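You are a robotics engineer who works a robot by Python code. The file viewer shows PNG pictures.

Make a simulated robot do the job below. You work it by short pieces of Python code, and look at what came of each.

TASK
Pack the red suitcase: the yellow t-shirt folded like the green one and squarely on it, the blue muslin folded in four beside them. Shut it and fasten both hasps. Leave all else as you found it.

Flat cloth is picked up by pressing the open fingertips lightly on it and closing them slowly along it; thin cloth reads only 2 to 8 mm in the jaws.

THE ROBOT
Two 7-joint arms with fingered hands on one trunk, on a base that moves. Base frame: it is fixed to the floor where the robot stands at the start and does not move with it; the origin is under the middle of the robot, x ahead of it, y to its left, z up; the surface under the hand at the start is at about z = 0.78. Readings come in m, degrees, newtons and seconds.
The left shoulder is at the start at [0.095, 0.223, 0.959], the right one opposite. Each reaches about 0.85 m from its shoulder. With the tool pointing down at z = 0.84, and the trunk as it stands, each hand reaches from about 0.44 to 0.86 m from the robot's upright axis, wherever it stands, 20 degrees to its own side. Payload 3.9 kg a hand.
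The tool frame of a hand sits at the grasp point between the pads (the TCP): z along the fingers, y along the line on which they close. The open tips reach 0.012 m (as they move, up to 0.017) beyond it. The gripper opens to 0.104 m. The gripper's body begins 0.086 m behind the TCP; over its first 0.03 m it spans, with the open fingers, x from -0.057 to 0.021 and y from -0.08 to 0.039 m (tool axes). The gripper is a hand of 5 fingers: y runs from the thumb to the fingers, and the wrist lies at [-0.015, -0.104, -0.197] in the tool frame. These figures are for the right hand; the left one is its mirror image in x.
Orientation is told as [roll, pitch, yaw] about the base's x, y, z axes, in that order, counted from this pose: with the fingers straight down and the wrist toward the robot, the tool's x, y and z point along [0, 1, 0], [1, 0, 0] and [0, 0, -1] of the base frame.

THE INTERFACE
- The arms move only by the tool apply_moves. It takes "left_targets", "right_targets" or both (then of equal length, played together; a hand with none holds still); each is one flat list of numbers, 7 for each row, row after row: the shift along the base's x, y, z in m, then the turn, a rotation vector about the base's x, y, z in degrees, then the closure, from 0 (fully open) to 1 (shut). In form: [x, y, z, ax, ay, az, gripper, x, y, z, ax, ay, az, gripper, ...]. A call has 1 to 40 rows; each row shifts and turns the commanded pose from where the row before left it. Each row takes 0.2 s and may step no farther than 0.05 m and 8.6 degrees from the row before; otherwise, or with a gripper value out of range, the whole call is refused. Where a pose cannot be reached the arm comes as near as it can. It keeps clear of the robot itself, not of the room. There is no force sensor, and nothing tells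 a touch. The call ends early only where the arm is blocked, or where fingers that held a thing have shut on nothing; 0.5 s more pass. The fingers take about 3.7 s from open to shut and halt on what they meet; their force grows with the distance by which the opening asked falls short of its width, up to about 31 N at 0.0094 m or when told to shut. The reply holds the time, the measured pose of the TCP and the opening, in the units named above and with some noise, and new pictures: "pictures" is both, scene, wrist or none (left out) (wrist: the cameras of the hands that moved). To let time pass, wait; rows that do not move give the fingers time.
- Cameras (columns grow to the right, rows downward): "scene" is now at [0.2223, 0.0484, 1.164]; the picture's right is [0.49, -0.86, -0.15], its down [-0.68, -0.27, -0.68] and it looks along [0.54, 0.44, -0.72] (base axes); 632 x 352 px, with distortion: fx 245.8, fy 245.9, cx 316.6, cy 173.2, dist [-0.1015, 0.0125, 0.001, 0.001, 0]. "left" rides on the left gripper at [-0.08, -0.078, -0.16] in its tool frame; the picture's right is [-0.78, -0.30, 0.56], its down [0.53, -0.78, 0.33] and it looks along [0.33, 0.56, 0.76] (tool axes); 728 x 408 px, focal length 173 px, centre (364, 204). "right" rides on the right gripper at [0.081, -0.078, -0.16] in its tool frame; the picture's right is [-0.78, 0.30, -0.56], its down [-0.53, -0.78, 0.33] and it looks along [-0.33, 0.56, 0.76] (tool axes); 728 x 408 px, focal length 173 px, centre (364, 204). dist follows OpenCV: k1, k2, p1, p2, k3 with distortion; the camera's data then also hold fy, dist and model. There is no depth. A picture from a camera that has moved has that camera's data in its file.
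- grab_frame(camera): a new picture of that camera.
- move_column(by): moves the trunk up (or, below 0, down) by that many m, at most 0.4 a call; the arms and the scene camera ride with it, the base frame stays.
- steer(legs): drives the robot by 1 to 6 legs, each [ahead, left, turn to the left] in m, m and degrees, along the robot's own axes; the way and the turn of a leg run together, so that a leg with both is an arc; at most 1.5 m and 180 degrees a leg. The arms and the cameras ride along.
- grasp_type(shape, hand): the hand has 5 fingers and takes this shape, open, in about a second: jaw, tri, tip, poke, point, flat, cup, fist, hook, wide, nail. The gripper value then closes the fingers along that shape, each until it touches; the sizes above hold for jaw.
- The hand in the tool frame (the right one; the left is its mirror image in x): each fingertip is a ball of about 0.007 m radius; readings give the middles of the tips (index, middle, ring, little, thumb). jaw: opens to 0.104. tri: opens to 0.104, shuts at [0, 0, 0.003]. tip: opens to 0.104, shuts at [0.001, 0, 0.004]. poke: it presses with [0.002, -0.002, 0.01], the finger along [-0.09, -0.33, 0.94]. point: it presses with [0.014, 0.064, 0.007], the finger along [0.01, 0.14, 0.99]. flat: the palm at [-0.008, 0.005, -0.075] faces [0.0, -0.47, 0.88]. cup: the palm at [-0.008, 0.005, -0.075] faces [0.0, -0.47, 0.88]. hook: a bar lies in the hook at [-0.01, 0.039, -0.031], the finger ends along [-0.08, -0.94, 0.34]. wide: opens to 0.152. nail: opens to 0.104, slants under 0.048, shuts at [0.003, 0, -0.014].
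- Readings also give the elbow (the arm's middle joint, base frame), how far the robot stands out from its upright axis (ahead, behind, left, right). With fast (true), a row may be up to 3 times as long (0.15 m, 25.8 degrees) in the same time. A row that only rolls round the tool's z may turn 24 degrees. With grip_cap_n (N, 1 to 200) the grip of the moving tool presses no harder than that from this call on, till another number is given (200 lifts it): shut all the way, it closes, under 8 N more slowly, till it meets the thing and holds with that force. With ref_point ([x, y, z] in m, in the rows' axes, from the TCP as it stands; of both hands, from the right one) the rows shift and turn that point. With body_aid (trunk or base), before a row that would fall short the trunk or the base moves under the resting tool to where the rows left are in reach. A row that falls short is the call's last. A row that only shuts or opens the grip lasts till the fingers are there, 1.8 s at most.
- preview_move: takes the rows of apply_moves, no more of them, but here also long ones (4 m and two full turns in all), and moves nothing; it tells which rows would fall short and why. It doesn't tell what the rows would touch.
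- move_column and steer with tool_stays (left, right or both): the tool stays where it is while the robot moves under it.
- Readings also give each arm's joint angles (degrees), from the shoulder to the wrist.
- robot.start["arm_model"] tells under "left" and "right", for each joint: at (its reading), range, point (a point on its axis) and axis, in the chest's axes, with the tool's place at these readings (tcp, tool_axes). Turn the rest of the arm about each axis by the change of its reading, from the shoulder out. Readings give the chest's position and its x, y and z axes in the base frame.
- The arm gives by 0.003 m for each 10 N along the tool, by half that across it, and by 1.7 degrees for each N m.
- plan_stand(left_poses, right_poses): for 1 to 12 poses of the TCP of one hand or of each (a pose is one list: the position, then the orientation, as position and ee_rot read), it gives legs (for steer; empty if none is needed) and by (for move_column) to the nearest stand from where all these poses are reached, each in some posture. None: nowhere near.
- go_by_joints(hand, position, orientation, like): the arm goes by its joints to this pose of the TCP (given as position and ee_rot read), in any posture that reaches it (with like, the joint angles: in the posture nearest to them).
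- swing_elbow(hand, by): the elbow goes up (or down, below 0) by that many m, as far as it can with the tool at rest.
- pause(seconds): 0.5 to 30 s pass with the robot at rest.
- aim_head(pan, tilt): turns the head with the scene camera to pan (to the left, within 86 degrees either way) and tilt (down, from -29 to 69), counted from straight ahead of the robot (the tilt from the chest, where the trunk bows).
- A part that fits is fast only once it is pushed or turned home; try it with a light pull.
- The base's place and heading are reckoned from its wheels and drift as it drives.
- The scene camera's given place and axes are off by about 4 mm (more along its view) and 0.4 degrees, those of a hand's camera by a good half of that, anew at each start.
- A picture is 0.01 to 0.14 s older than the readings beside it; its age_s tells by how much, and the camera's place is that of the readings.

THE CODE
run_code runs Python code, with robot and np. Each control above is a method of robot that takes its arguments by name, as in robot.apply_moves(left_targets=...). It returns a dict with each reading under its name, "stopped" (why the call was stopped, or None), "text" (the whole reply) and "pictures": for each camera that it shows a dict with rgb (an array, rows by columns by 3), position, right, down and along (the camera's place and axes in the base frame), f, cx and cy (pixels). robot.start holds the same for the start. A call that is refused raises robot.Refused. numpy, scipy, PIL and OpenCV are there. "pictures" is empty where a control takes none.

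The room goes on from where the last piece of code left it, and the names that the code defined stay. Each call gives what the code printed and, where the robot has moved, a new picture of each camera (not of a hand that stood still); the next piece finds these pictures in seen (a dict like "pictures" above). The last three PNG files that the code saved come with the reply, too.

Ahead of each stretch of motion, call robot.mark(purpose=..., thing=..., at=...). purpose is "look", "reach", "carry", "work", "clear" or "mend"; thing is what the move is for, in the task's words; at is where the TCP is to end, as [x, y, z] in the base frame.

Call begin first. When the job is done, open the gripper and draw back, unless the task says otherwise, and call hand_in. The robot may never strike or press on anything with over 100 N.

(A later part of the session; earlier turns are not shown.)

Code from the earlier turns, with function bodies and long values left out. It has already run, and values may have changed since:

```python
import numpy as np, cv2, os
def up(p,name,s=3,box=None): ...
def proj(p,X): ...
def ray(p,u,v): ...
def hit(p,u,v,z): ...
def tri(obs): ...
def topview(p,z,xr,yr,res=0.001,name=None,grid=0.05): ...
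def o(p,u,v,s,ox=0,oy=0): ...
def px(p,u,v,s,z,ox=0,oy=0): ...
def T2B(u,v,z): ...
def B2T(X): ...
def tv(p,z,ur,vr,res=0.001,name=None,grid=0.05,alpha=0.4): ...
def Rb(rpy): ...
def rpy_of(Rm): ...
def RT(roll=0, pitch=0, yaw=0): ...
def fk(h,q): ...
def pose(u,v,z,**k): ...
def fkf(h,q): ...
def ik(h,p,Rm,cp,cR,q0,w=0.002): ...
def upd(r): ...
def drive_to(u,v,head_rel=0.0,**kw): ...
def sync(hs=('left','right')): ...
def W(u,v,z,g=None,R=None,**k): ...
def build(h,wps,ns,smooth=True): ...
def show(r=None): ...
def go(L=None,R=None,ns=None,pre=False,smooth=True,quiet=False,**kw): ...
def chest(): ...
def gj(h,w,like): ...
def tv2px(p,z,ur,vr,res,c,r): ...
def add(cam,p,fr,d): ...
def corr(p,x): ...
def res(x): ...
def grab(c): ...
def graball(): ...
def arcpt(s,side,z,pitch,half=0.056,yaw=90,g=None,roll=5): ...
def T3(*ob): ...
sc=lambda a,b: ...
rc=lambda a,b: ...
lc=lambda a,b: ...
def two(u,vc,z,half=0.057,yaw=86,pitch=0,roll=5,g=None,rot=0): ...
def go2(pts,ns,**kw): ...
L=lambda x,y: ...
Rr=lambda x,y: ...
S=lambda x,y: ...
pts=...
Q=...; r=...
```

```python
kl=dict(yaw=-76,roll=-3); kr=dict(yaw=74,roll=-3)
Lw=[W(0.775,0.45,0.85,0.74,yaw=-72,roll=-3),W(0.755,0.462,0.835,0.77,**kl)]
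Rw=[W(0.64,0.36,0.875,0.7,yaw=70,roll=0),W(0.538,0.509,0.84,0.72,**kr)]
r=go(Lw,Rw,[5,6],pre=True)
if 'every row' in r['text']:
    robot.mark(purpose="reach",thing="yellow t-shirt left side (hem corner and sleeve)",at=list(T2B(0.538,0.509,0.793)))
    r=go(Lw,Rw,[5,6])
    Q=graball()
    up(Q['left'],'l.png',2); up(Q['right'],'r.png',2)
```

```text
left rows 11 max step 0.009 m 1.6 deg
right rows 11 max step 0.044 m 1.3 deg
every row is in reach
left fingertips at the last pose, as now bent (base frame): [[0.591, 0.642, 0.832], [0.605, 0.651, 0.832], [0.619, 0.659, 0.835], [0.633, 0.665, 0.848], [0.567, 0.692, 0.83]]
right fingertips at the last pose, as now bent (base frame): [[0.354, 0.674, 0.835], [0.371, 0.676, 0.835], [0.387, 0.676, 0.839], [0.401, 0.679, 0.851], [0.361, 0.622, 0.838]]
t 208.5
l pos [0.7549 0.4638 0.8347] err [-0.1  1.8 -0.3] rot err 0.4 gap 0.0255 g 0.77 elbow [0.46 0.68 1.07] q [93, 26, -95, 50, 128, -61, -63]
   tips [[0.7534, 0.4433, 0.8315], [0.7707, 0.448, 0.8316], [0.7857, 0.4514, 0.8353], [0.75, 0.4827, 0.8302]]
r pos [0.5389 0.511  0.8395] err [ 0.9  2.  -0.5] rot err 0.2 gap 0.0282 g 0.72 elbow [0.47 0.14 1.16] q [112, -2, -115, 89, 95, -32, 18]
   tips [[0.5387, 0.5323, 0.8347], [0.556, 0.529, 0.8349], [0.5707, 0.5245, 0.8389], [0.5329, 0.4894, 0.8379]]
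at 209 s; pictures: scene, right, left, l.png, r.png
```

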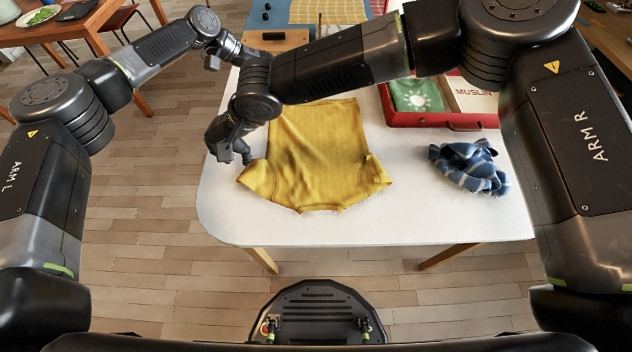

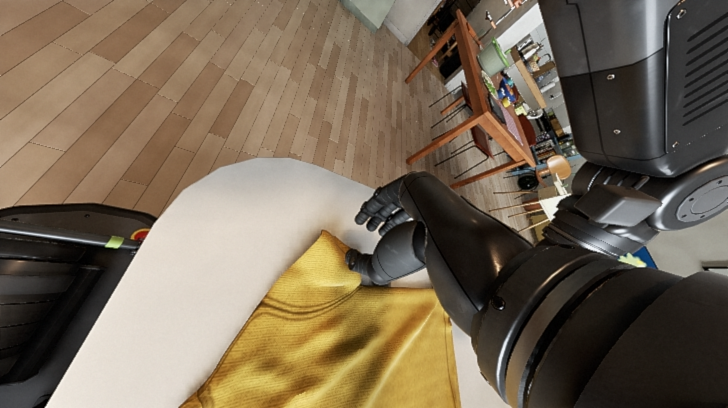

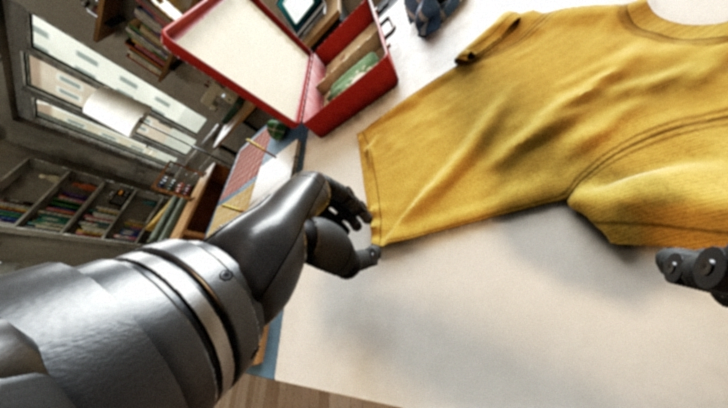

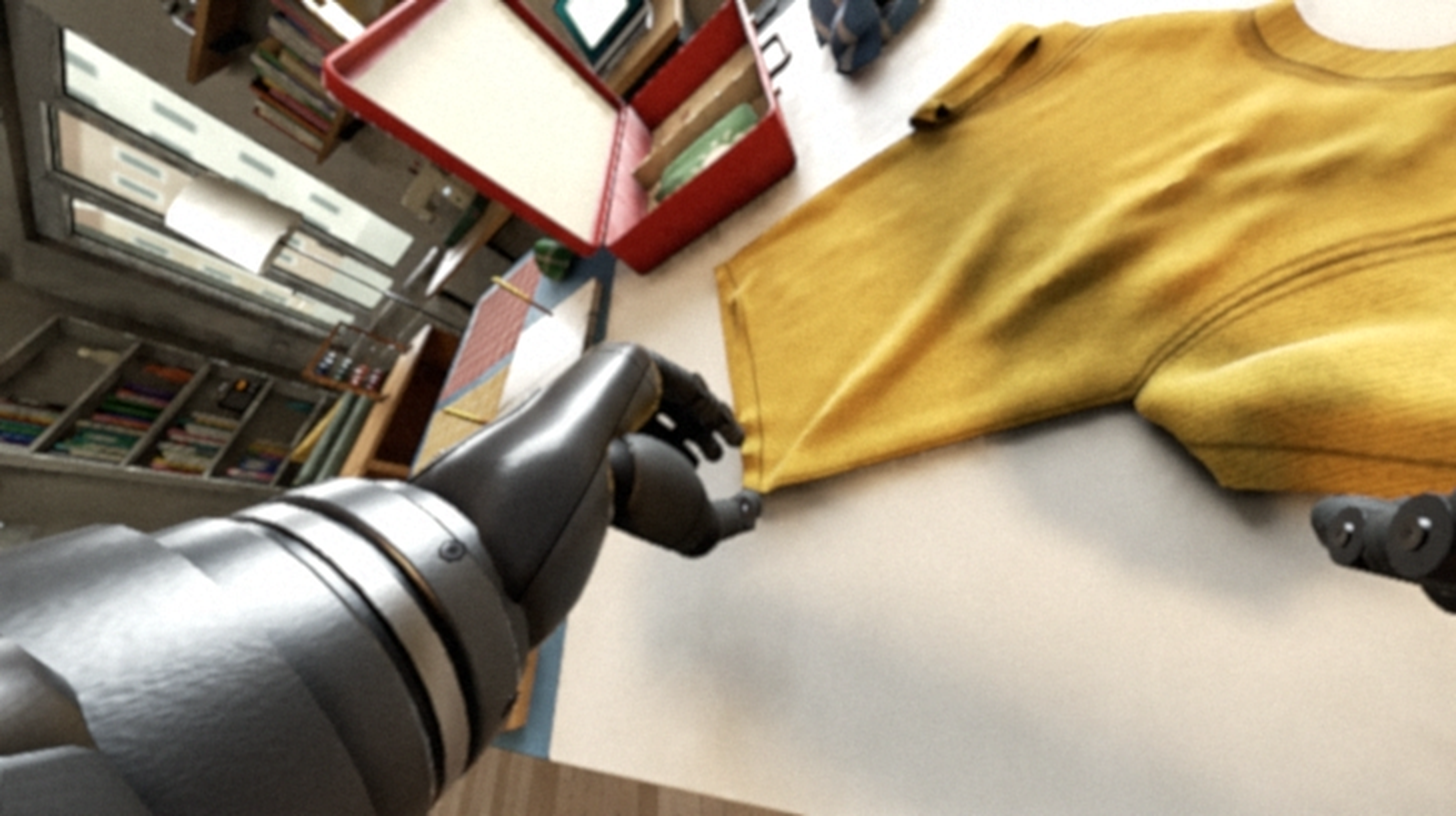

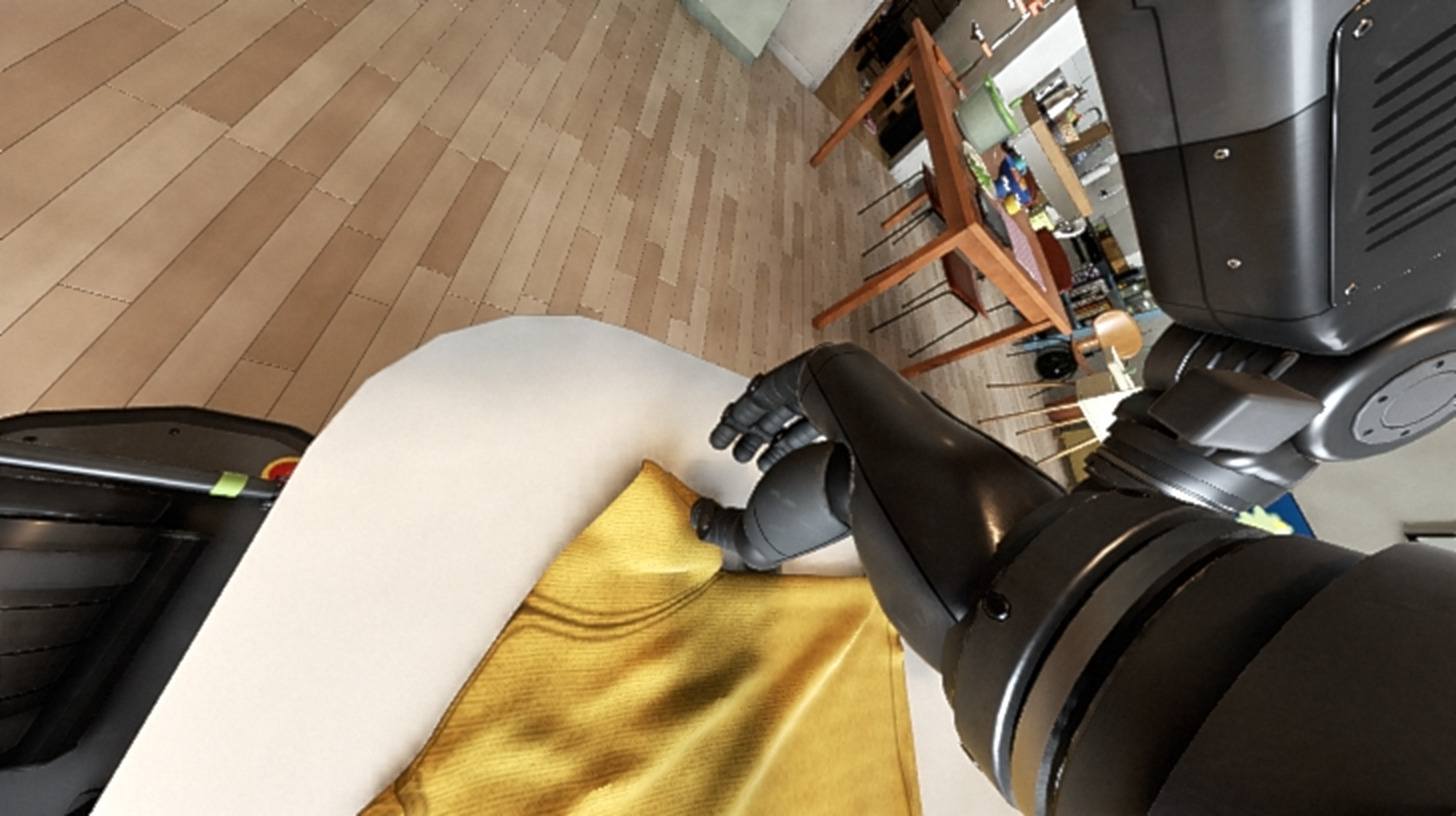

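```python
for pt in [(770,493),(800,486),(850,472),(1225,488),(1300,493)]:
    print(pt,np.round(B2T(hit(Q['left'],pt[0]/2,pt[1]/2,0.784)),4))
Lw=[W(0.756,0.459,0.7935,0.77,**kl)]
Rw=[W(0.538,0.507,0.7935,0.72,**kr)]
r=go(Lw,Rw,[3],quiet=True)
Lw=[W(0.7585,0.449,0.7925,1.0,**kl)]*2
Rw=[W(0.535,0.496,0.7925,1.0,**kr)]*2
r=go(Lw,Rw,[8,2],grip_cap_n=9)
robot.mark(purpose="work",thing="yellow t-shirt (fold the left side in)",at=list(T2B(0.545,0.305,0.806)))
r=go([W(0.759,0.441,0.812,1.0,**kl)],[W(0.536,0.478,0.835,1.0,**kr)],[3])
Q=graball()
up(Q['left'],'l.png',2)
```

```text
(770, 493) [0.7595 0.4681 0.784 ]
(800, 486) [0.7378 0.4681 0.784 ]
(850, 472) [0.7053 0.4668 0.784 ]
(1225, 488) [0.5748 0.505  0.784 ]
(1300, 493) [0.5602 0.51   0.784 ]
t 213.1
l pos [0.7591 0.4493 0.7931] err [0.6 0.3 0.6] rot err 0.3 gap 0.0064 g 1.00 elbow [0.46 0.66 1.04] q [89, 22, -94, 44, 127, -60, -67]
   tips [[0.7563, 0.438, 0.7905], [0.7727, 0.4429, 0.7903], [0.787, 0.4495, 0.792], [0.757, 0.4537, 0.7926]]
r pos [0.5361 0.498  0.7929] err [1.1 2.  0.4] rot err 0.2 gap 0.0065 g 1.00 elbow [0.48 0.13 1.11] q [103, 1, -113, 90, 82, -34, 22]
   tips [[0.5344, 0.5084, 0.7899], [0.5495, 0.5035, 0.79], [0.5646, 0.4976, 0.7919], [0.5337, 0.494, 0.7917]]
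t 214.4
l pos [0.76   0.4412 0.8111] err [ 1.   0.2 -0.9] rot err 0.3 gap 0.0064 g 1.00 elbow [0.47 0.66 1.05] q [91, 22, -94, 46, 126, -60, -64]
   tips [[0.7564, 0.4295, 0.8092], [0.7736, 0.4348, 0.8083], [0.7877, 0.4429, 0.81], [0.7579, 0.4456, 0.8106]]
r pos [0.5371 0.4799 0.8356] err [1.1 1.9 0.6] rot err 0.2 gap 0.0036 g 1.00 elbow [0.48 0.1  1.14] q [108, 5, -111, 95, 87, -37, 20]
   tips [[0.5338, 0.4907, 0.8309], [0.549, 0.4832, 0.8327], [0.564, 0.4762, 0.8359], [0.5351, 0.477, 0.8352]]
at 214 s; pictures: scene, right, left, l.png
```

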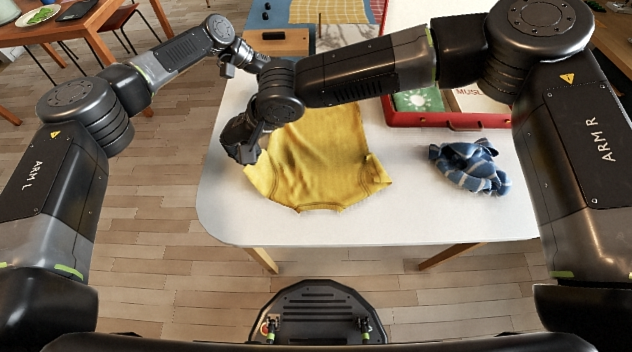

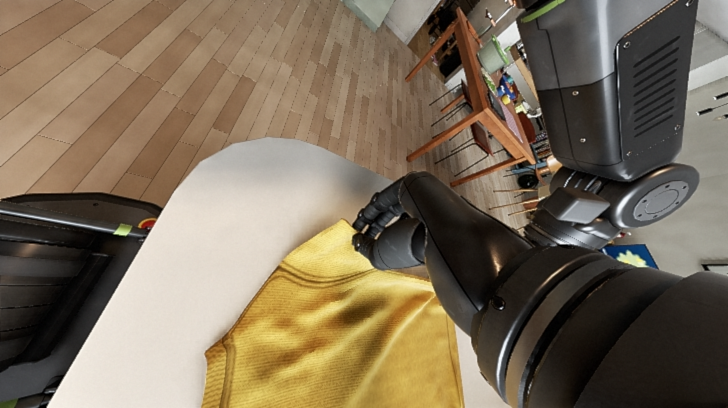

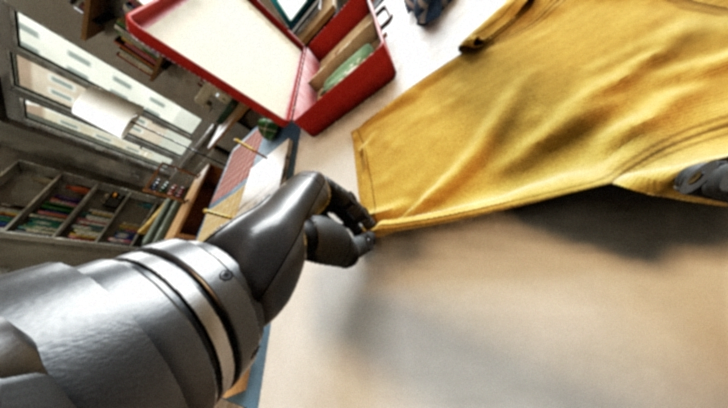

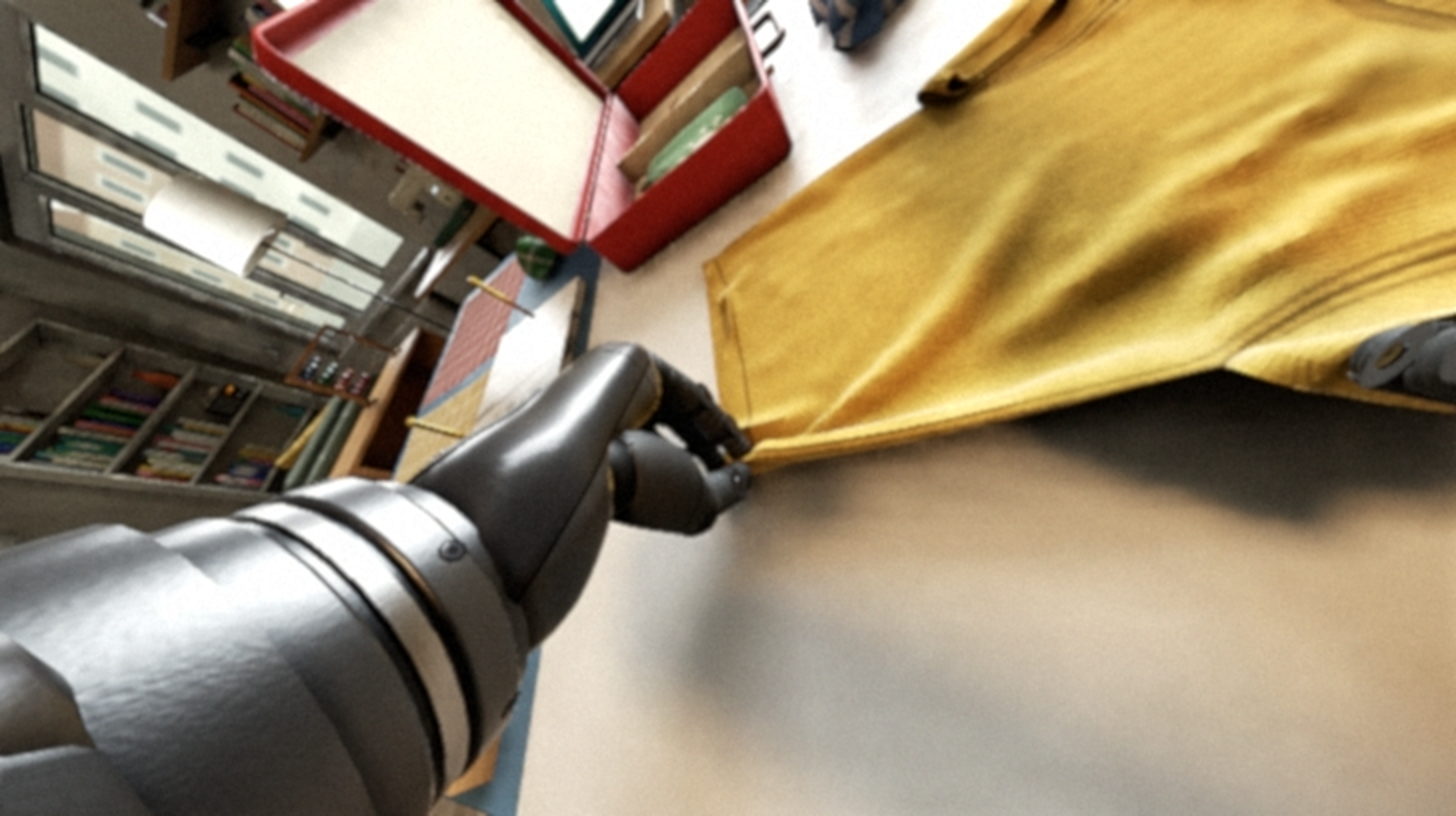

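```python
Lw=[W(0.760,0.427,0.822,1.0,**kl),W(0.761,0.405,0.822,1.0,yaw=-76,roll=0),W(0.762,0.387,0.812,1.0,yaw=-76,roll=2),W(0.762,0.376,0.804,1.0,yaw=-76,roll=3)]
Rw=[W(0.538,0.44,0.860,1.0,**kr),W(0.541,0.385,0.862,1.0,yaw=76,roll=3),W(0.543,0.335,0.836,1.0,yaw=78,roll=8),W(0.544,0.306,0.808,1.0,yaw=78,roll=12)]
r=go(Lw,Rw,[3,3,3,3])
Q=graball()
tv(Q['scene'],0.787,(0.38,0.85),(0.1,0.55),0.0005,'tv.png',0.05)
```

```text
t 217.9
l pos [0.7622 0.3763 0.8035] err [ 0.2  0.3 -0.5] rot err 0.3 gap 0.0064 g 1.00 elbow [0.48 0.6  1.06] q [92, 11, -99, 41, 123, -58, -58]
   tips [[0.7586, 0.3648, 0.8004], [0.7758, 0.3702, 0.8001], [0.7899, 0.3781, 0.8027], [0.7601, 0.3807, 0.8034]]
r pos [0.5443 0.3081 0.8083] err [0.3 2.1 0.3] rot err 0.2 gap 0.0034 g 1.00 elbow [ 0.41 -0.1   1.07] q [94, 42, -107, 109, 102, -27, -23]
   tips [[0.5401, 0.318, 0.8061], [0.556, 0.3128, 0.8065], [0.5712, 0.3059, 0.8071], [0.5429, 0.3041, 0.8063]]
at 218 s; pictures: scene, right, left, tv.png
```

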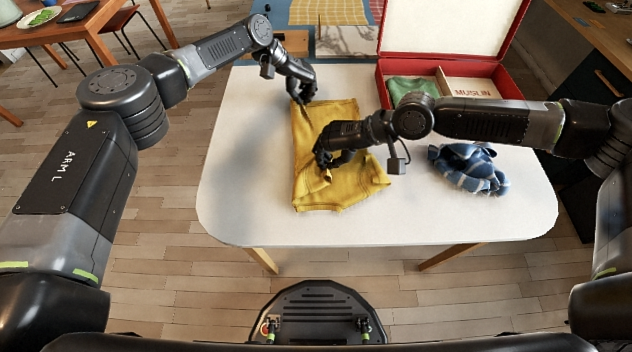

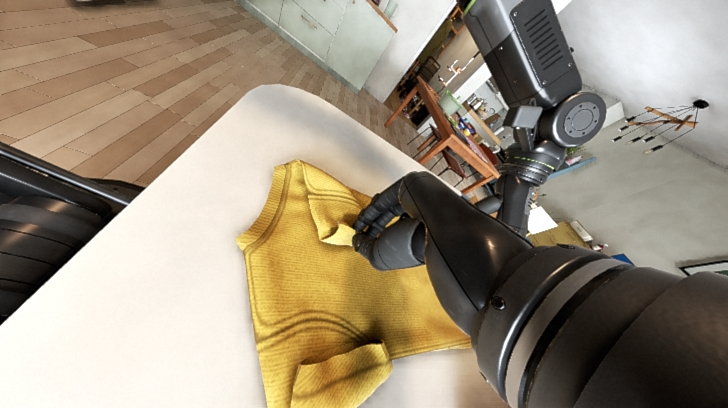

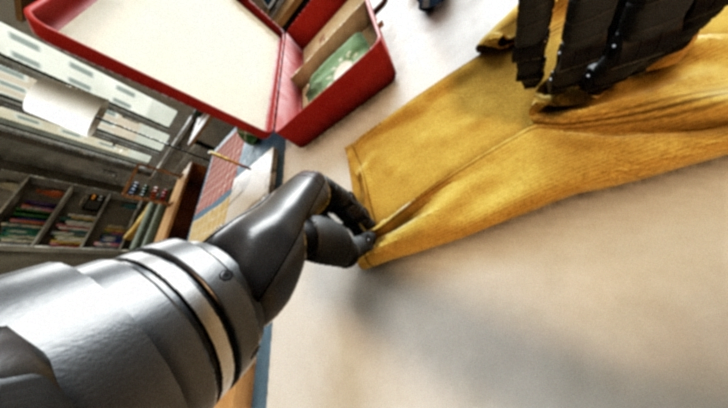

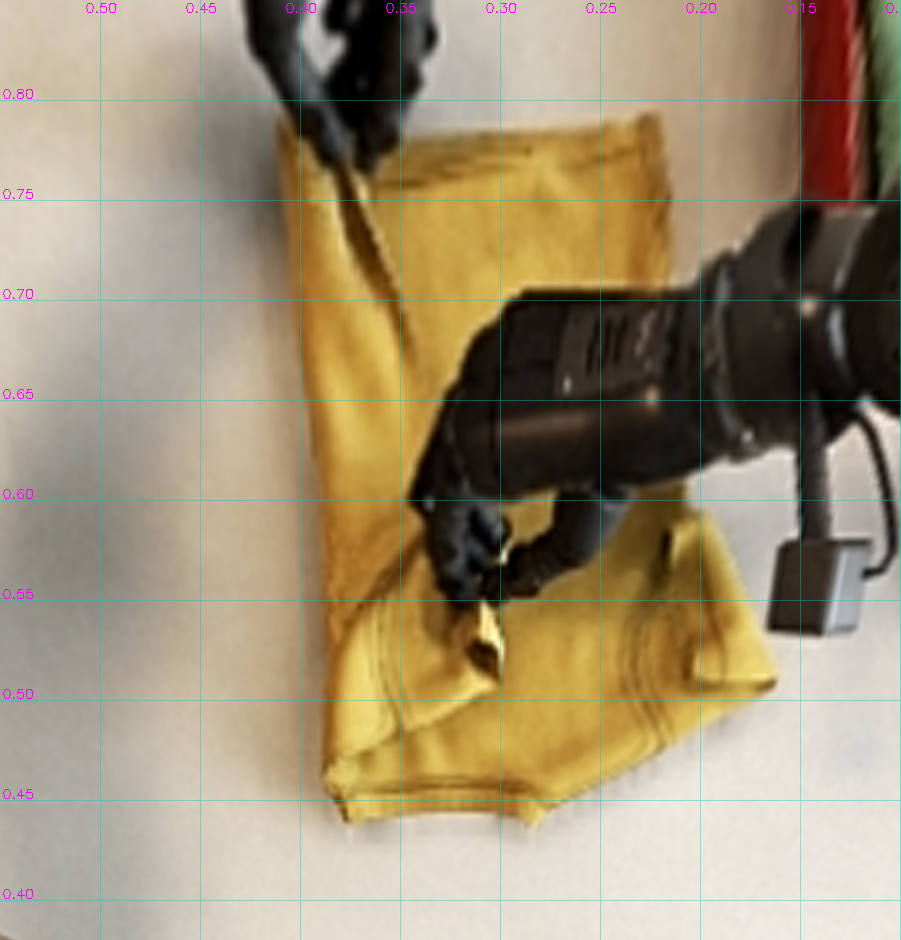

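```python
r=go([W(0.762,0.378,0.803,1.0,yaw=-76,roll=3)],[W(0.543,0.334,0.806,1.0,yaw=78,roll=10)],[3],quiet=True)
Q=graball()
tv(Q['scene'],0.787,(0.38,0.85),(0.1,0.55),0.0005,'tv.png',0.05)
```

```text
at 219 s; pictures: scene, right, tv.png
```

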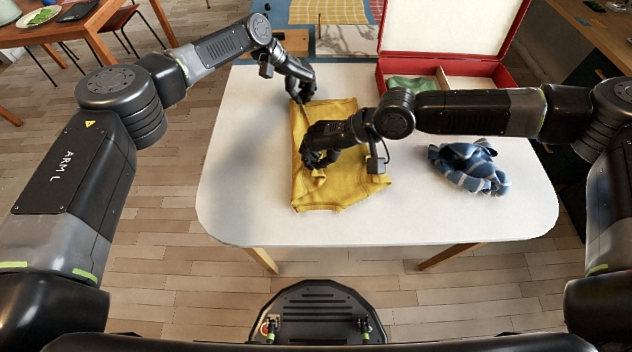

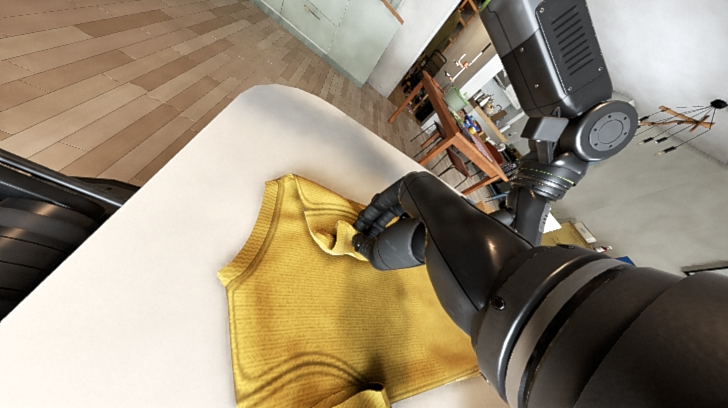

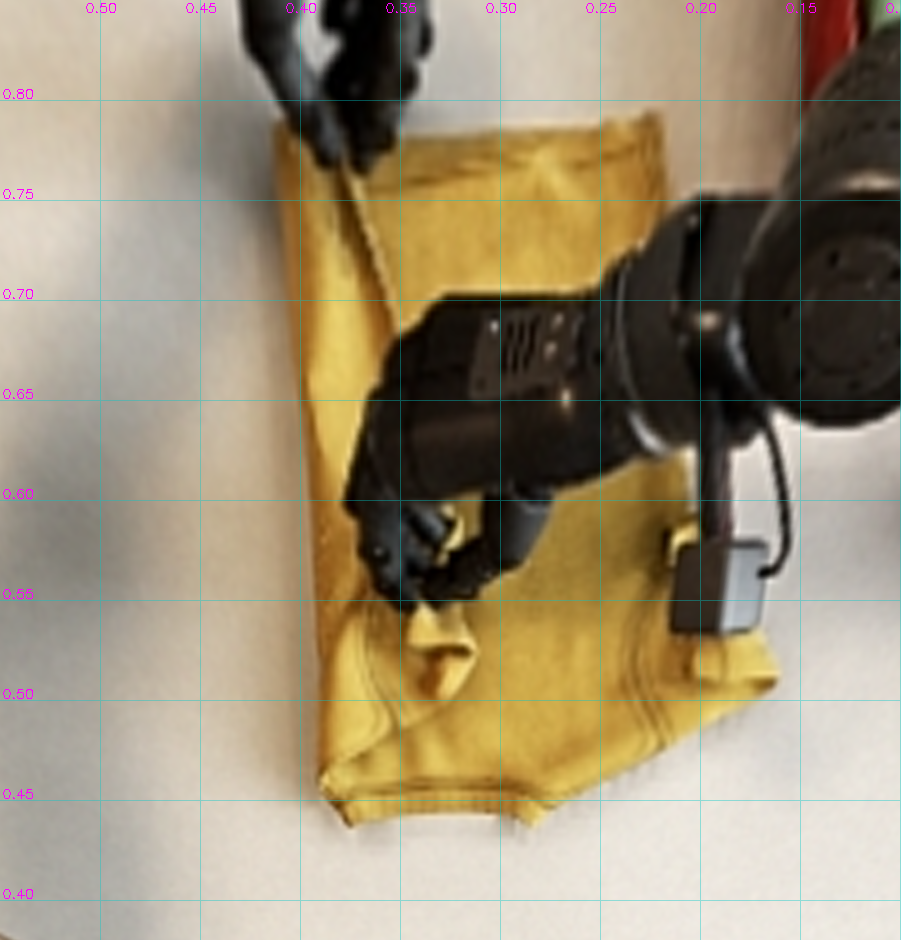

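```python
robot.mark(purpose="clear",thing="yellow t-shirt",at=list(T2B(0.55,0.28,0.86)))
Lw=[W(0.762,0.376,0.8025,1.0,yaw=-76,roll=1),W(0.763,0.366,0.8025,0.82,yaw=-76,roll=-1),W(0.762,0.335,0.803,0.82,yaw=-76,roll=-1),W(0.75,0.32,0.86,0.8,yaw=-76,roll=0)]
Rw=[W(0.544,0.313,0.807,1.0,yaw=78,roll=8),W(0.544,0.305,0.808,0.8,yaw=78,roll=4),W(0.544,0.283,0.812,0.78,yaw=78,roll=3),W(0.55,0.24,0.865,0.76,yaw=84,roll=3)]
r=go(Lw,Rw,[2,4,3,3],quiet=True)
Q=graball()
tv(Q['scene'],0.787,(0.38,0.85),(0.1,0.55),0.0005,'tv.png',0.05)
```

```text
at 222 s; pictures: scene, right, left, tv.png
```

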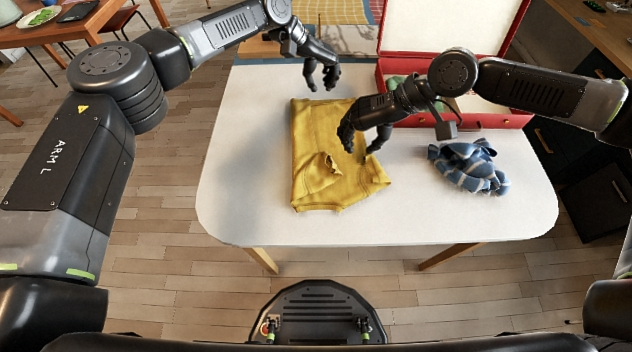

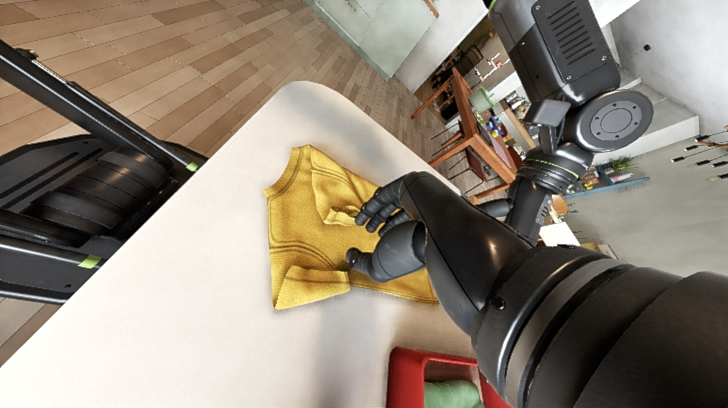

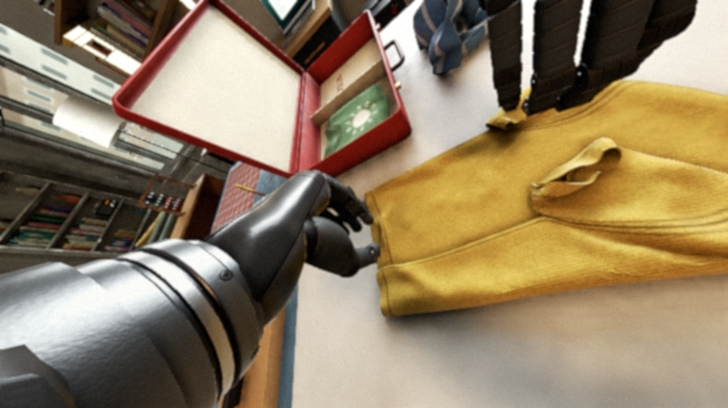

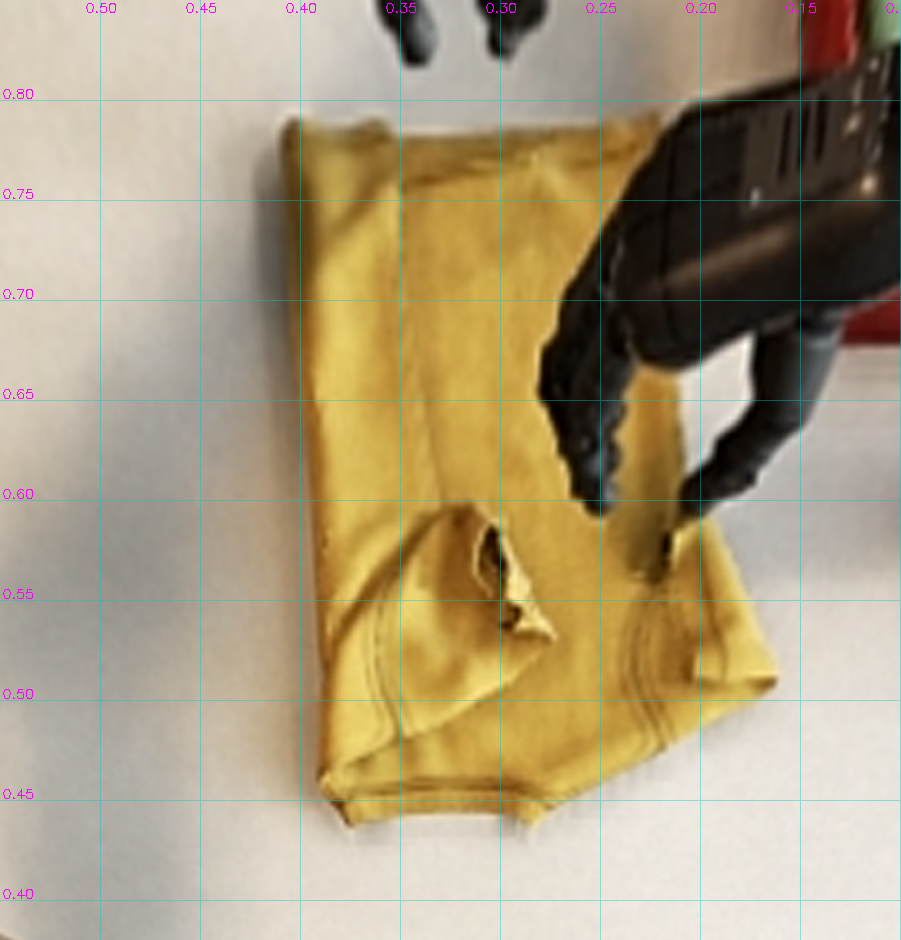

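```python
kl=dict(yaw=-68,roll=3); kr=dict(yaw=78,roll=3)
Lw=[W(0.66,0.375,0.865,0.76,yaw=-74,roll=0),W(0.56,0.33,0.865,0.74,yaw=-72,roll=1),W(0.54,0.184,0.84,0.72,**kl)]
Rw=[W(0.65,0.225,0.865,0.77,yaw=82,roll=3),W(0.745,0.225,0.855,0.77,yaw=79,roll=3),W(0.764,0.224,0.835,0.77,**kr)]
r=go(Lw,Rw,[3,3,5],pre=True)
if 'every row' in r['text']:
    robot.mark(purpose="reach",thing="yellow t-shirt right side (hem corner and sleeve)",at=list(T2B(0.764,0.224,0.793)))
    r=go(Lw,Rw,[3,3,5])
    Q=graball()
    up(Q['left'],'l.png',2); up(Q['right'],'r.png',2)
```

```text
left rows 11 max step 0.043 m 0.9 deg
right rows 11 max step 0.037 m 1.0 deg
every row is in reach
left fingertips at the last pose, as now bent (base frame): [[0.467, 0.321, 0.835], [0.479, 0.332, 0.835], [0.493, 0.342, 0.84], [0.506, 0.35, 0.852], [0.448, 0.352, 0.838]]
right fingertips at the last pose, as now bent (base frame): [[0.654, 0.465, 0.832], [0.671, 0.466, 0.832], [0.687, 0.468, 0.836], [0.701, 0.47, 0.848], [0.664, 0.425, 0.831]]
t 225.4
l pos [0.5401 0.1842 0.8404] err [0.1 0.2 0.4] rot err 0.3 gap 0.0298 g 0.72 elbow [0.48 0.55 1.16] q [112, 3, -114, 95, 84, -35, 31]
   tips [[0.5423, 0.162, 0.835], [0.5585, 0.1677, 0.8358], [0.5741, 0.1751, 0.8386], [0.5321, 0.2047, 0.838]]
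r pos [0.7645 0.2251 0.835 ] err [ 0.5  1.1 -0. ] rot err 0.2 gap 0.0244 g 0.77 elbow [0.47 0.02 1.06] q [93, 20, -94, 43, 128, -64, -66]
   tips [[0.7628, 0.2451, 0.8318], [0.7787, 0.2418, 0.832], [0.7957, 0.2391, 0.8358], [0.7599, 0.2056, 0.8309]]
at 225 s; pictures: scene, right, left, l.png, r.png
```

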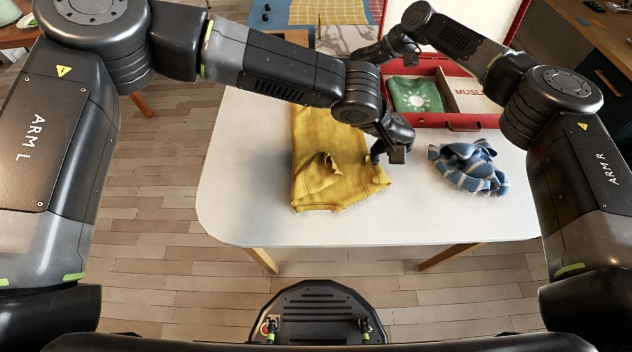

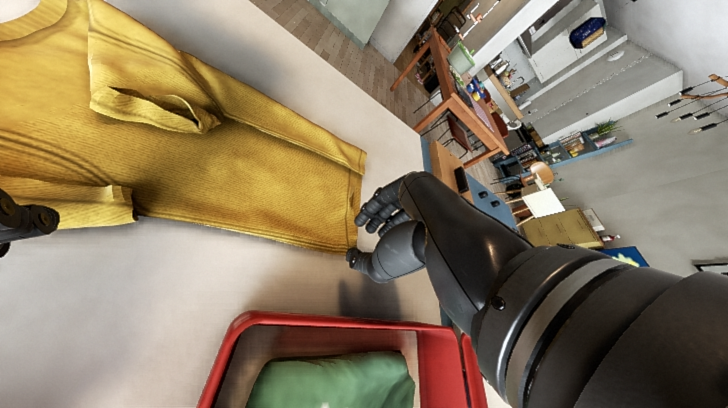

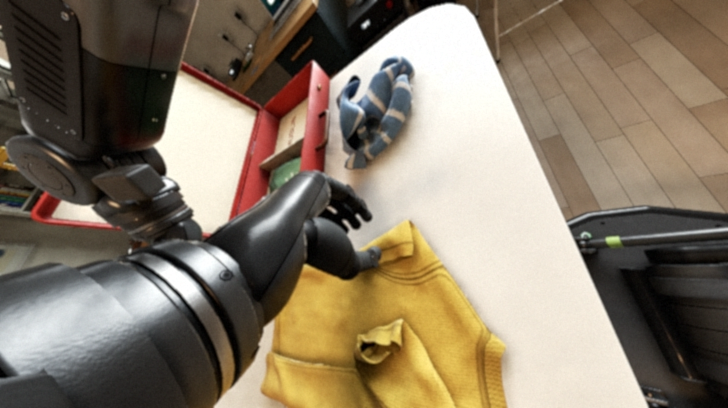

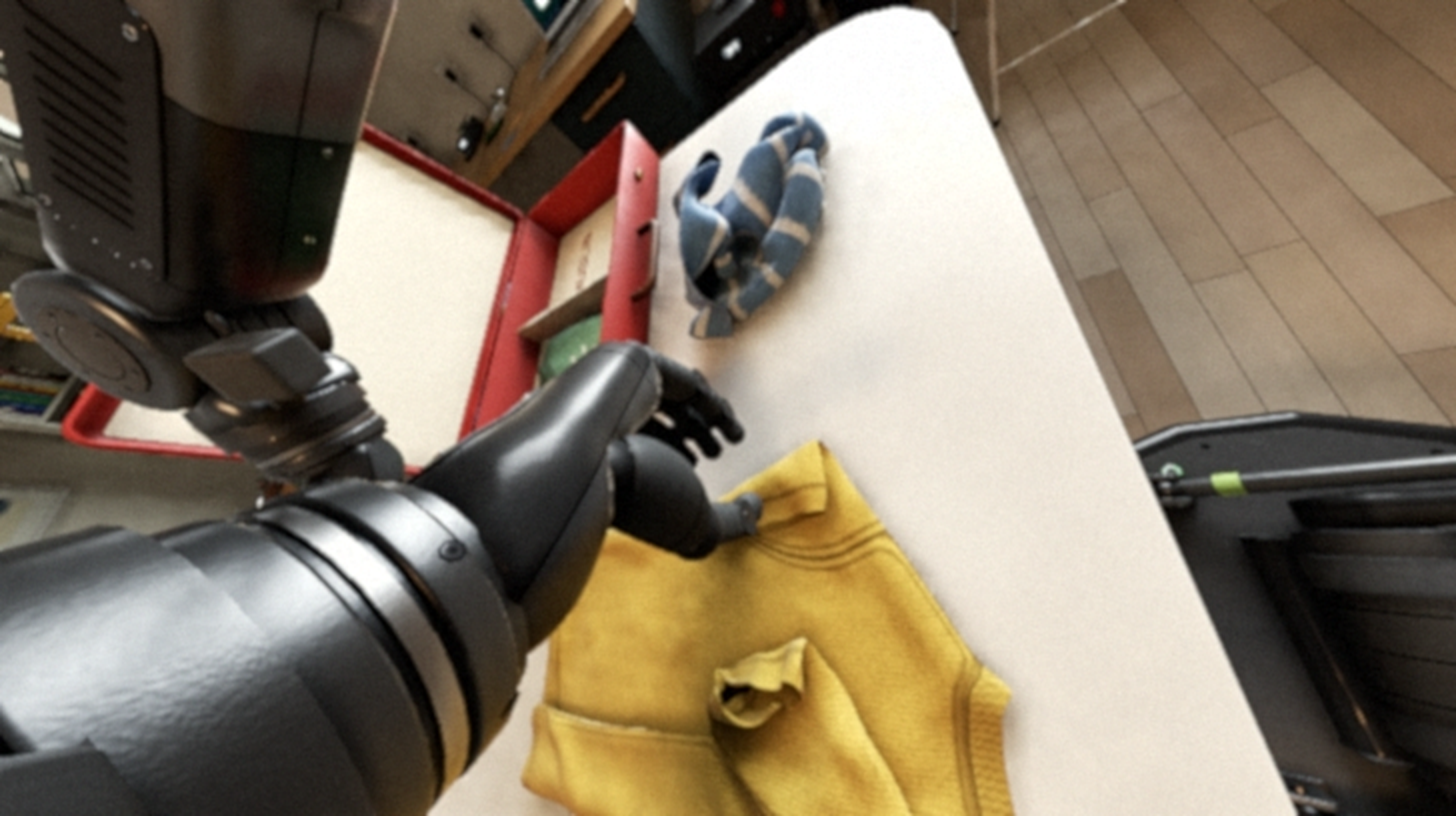

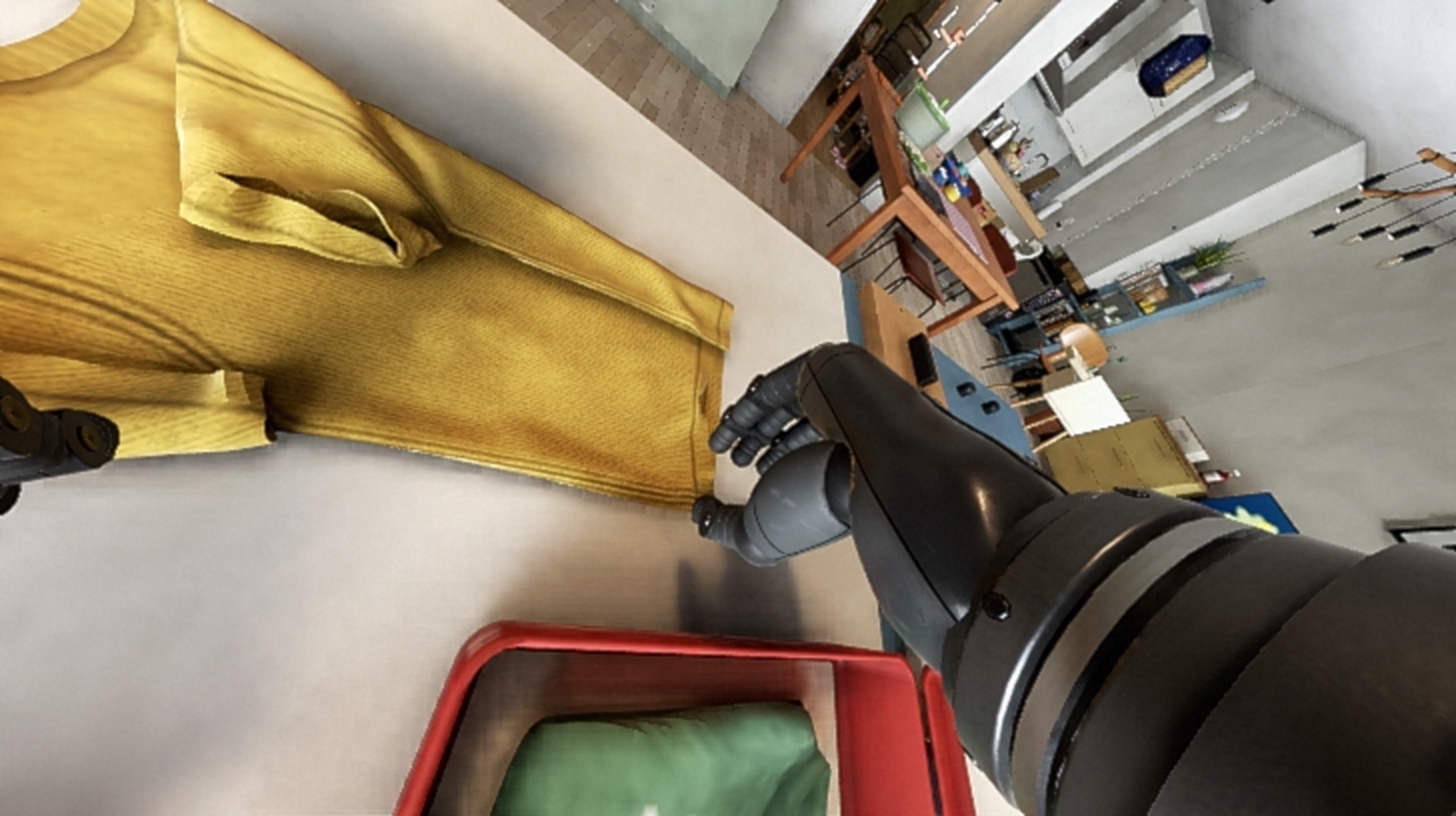

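```python
for pt in [(690,508),(650,503),(600,492)]:
    print(pt,np.round(B2T(hit(Q['right'],pt[0]/2,pt[1]/2,0.784)),4))
for pt in [(818,440),(770,468),(730,492)]:
    print(pt,np.round(B2T(hit(Q['left'],pt[0]/2,pt[1]/2,0.788)),4))
kl=dict(yaw=-68,roll=6)
Lw=[W(0.539,0.181,0.794,0.72,**kl)]
Rw=[W(0.764,0.2235,0.7935,0.77,**kr)]
r=go(Lw,Rw,[3],quiet=True)
Lw=[W(0.535,0.191,0.793,1.0,**kl)]*2
Rw=[W(0.766,0.234,0.7925,1.0,**kr)]*2
r=go(Lw,Rw,[8,2],grip_cap_n=9)
robot.mark(purpose="work",thing="yellow t-shirt (fold the right side in)",at=list(T2B(0.762,0.293,0.804)))
r=go([W(0.534,0.205,0.825,1.0,**kl)],[W(0.765,0.241,0.810,1.0,**kr)],[3])
Q=graball()
up(Q['right'],'r.png',2)
```

```text
(690, 508) [0.777  0.2177 0.784 ]
(650, 503) [0.7491 0.2143 0.784 ]
(600, 492) [0.7181 0.2132 0.784 ]
(818, 440) [0.5086 0.1634 0.788 ]
(770, 468) [0.5444 0.1775 0.788 ]
(730, 492) [0.5778 0.1911 0.788 ]
t 229.6
l pos [0.5352 0.1906 0.7937] err [ 0.2 -0.4  0.7] rot err 0.3 gap 0.0079 g 1.00 elbow [0.48 0.54 1.14] q [107, 1, -116, 94, 77, -36, 35]
   tips [[0.5331, 0.1793, 0.7897], [0.5492, 0.1865, 0.7906], [0.5628, 0.1952, 0.7933], [0.533, 0.1953, 0.7928]]
r pos [0.767  0.2346 0.7929] err [1.  0.6 0.4] rot err 0.2 gap 0.007 g 1.00 elbow [0.47 0.03 1.04] q [88, 17, -92, 38, 127, -62, -70]
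   tips [[0.763, 0.245, 0.7902], [0.7792, 0.2407, 0.7903], [0.7943, 0.2351, 0.7933], [0.765, 0.2322, 0.7925]]
t 230.7
l pos [0.5337 0.2053 0.8259] err [-0.3  0.3  0.9] rot err 0.3 gap 0.0077 g 1.00 elbow [0.48 0.56 1.16] q [110, 4, -114, 98, 80, -38, 33]
   tips [[0.5317, 0.194, 0.8219], [0.5478, 0.2012, 0.8228], [0.5614, 0.2099, 0.8255], [0.5315, 0.21, 0.825]]
r pos [0.7664 0.2419 0.8101] err [1.4 0.9 0.1] rot err 0.2 gap 0.0029 g 1.00 elbow [0.47 0.03 1.05] q [90, 17, -95, 40, 128, -62, -68]
   tips [[0.7618, 0.2504, 0.8071], [0.7787, 0.2469, 0.8075], [0.7933, 0.2403, 0.81], [0.7662, 0.239, 0.8089]]
at 231 s; pictures: scene, right, left, r.png
```

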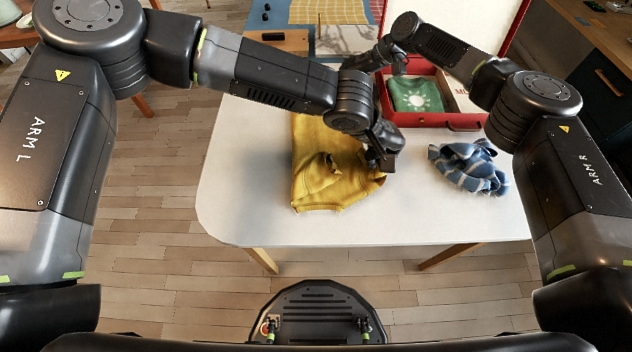

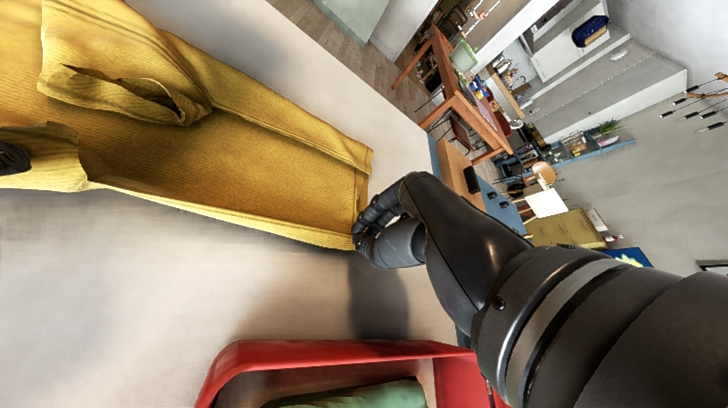

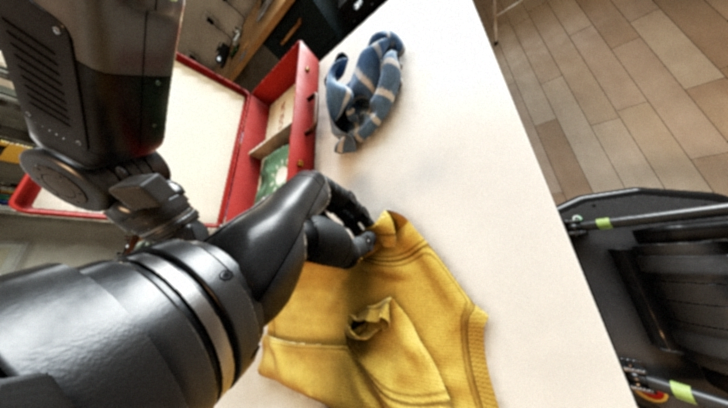

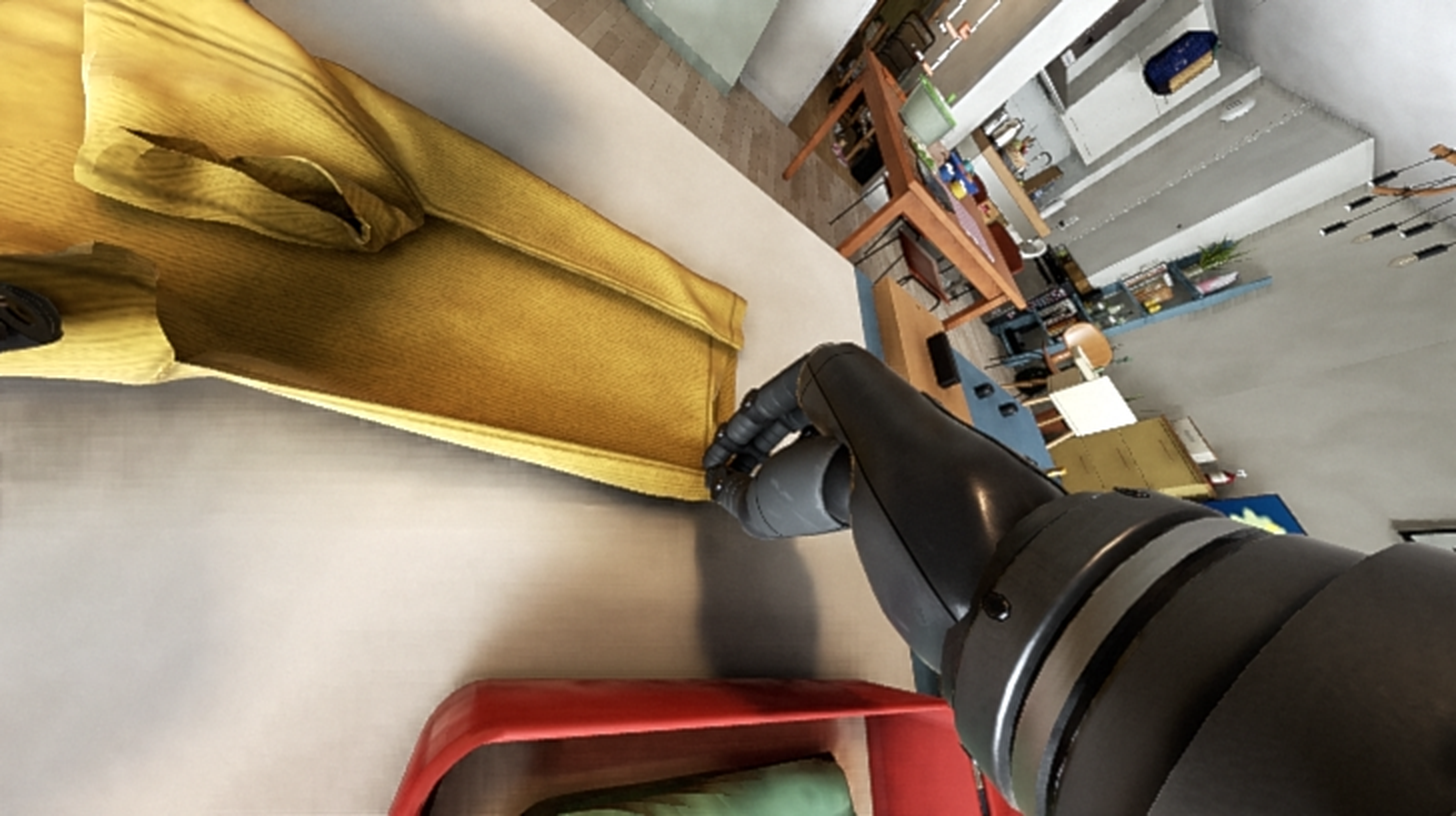

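```python
Lw=[W(0.535,0.232,0.838,1.0,yaw=-72,roll=2),W(0.536,0.268,0.836,1.0,yaw=-76,roll=-4),W(0.537,0.296,0.816,1.0,yaw=-78,roll=-9)]
Rw=[W(0.764,0.256,0.815,1.0,yaw=77,roll=1),W(0.763,0.276,0.813,1.0,yaw=76,roll=-1),W(0.762,0.292,0.804,1.0,yaw=76,roll=-3)]
r=go(Lw,Rw,[3,3,3])
Q=graball()
tv(Q['scene'],0.787,(0.38,0.85),(0.1,0.55),0.0005,'tv.png',0.05)
tv(Q['right'],0.787,(0.45,0.85),(0.15,0.5),0.0005,'tvr.png',0.05)
```

```text
t 234.1
l pos [0.5375 0.2965 0.8163] err [0.5 0.5 0.3] rot err 0.2 gap 0.0077 g 1.00 elbow [0.45 0.7  1.11] q [103, 29, -114, 108, 92, -22, -2]
   tips [[0.5335, 0.2851, 0.8153], [0.5506, 0.2893, 0.8147], [0.5655, 0.296, 0.8154], [0.5355, 0.3014, 0.8149]]
r pos [0.7636 0.2937 0.8045] err [1.6 1.7 0.5] rot err 0.3 gap 0.002 g 1.00 elbow [0.48 0.07 1.06] q [92, 11, -99, 41, 122, -58, -57]
   tips [[0.7592, 0.3022, 0.8007], [0.7755, 0.297, 0.8016], [0.7907, 0.2901, 0.8045], [0.7633, 0.2913, 0.8037]]
at 234 s; pictures: scene, right, left, tv.png, tvr.png
```

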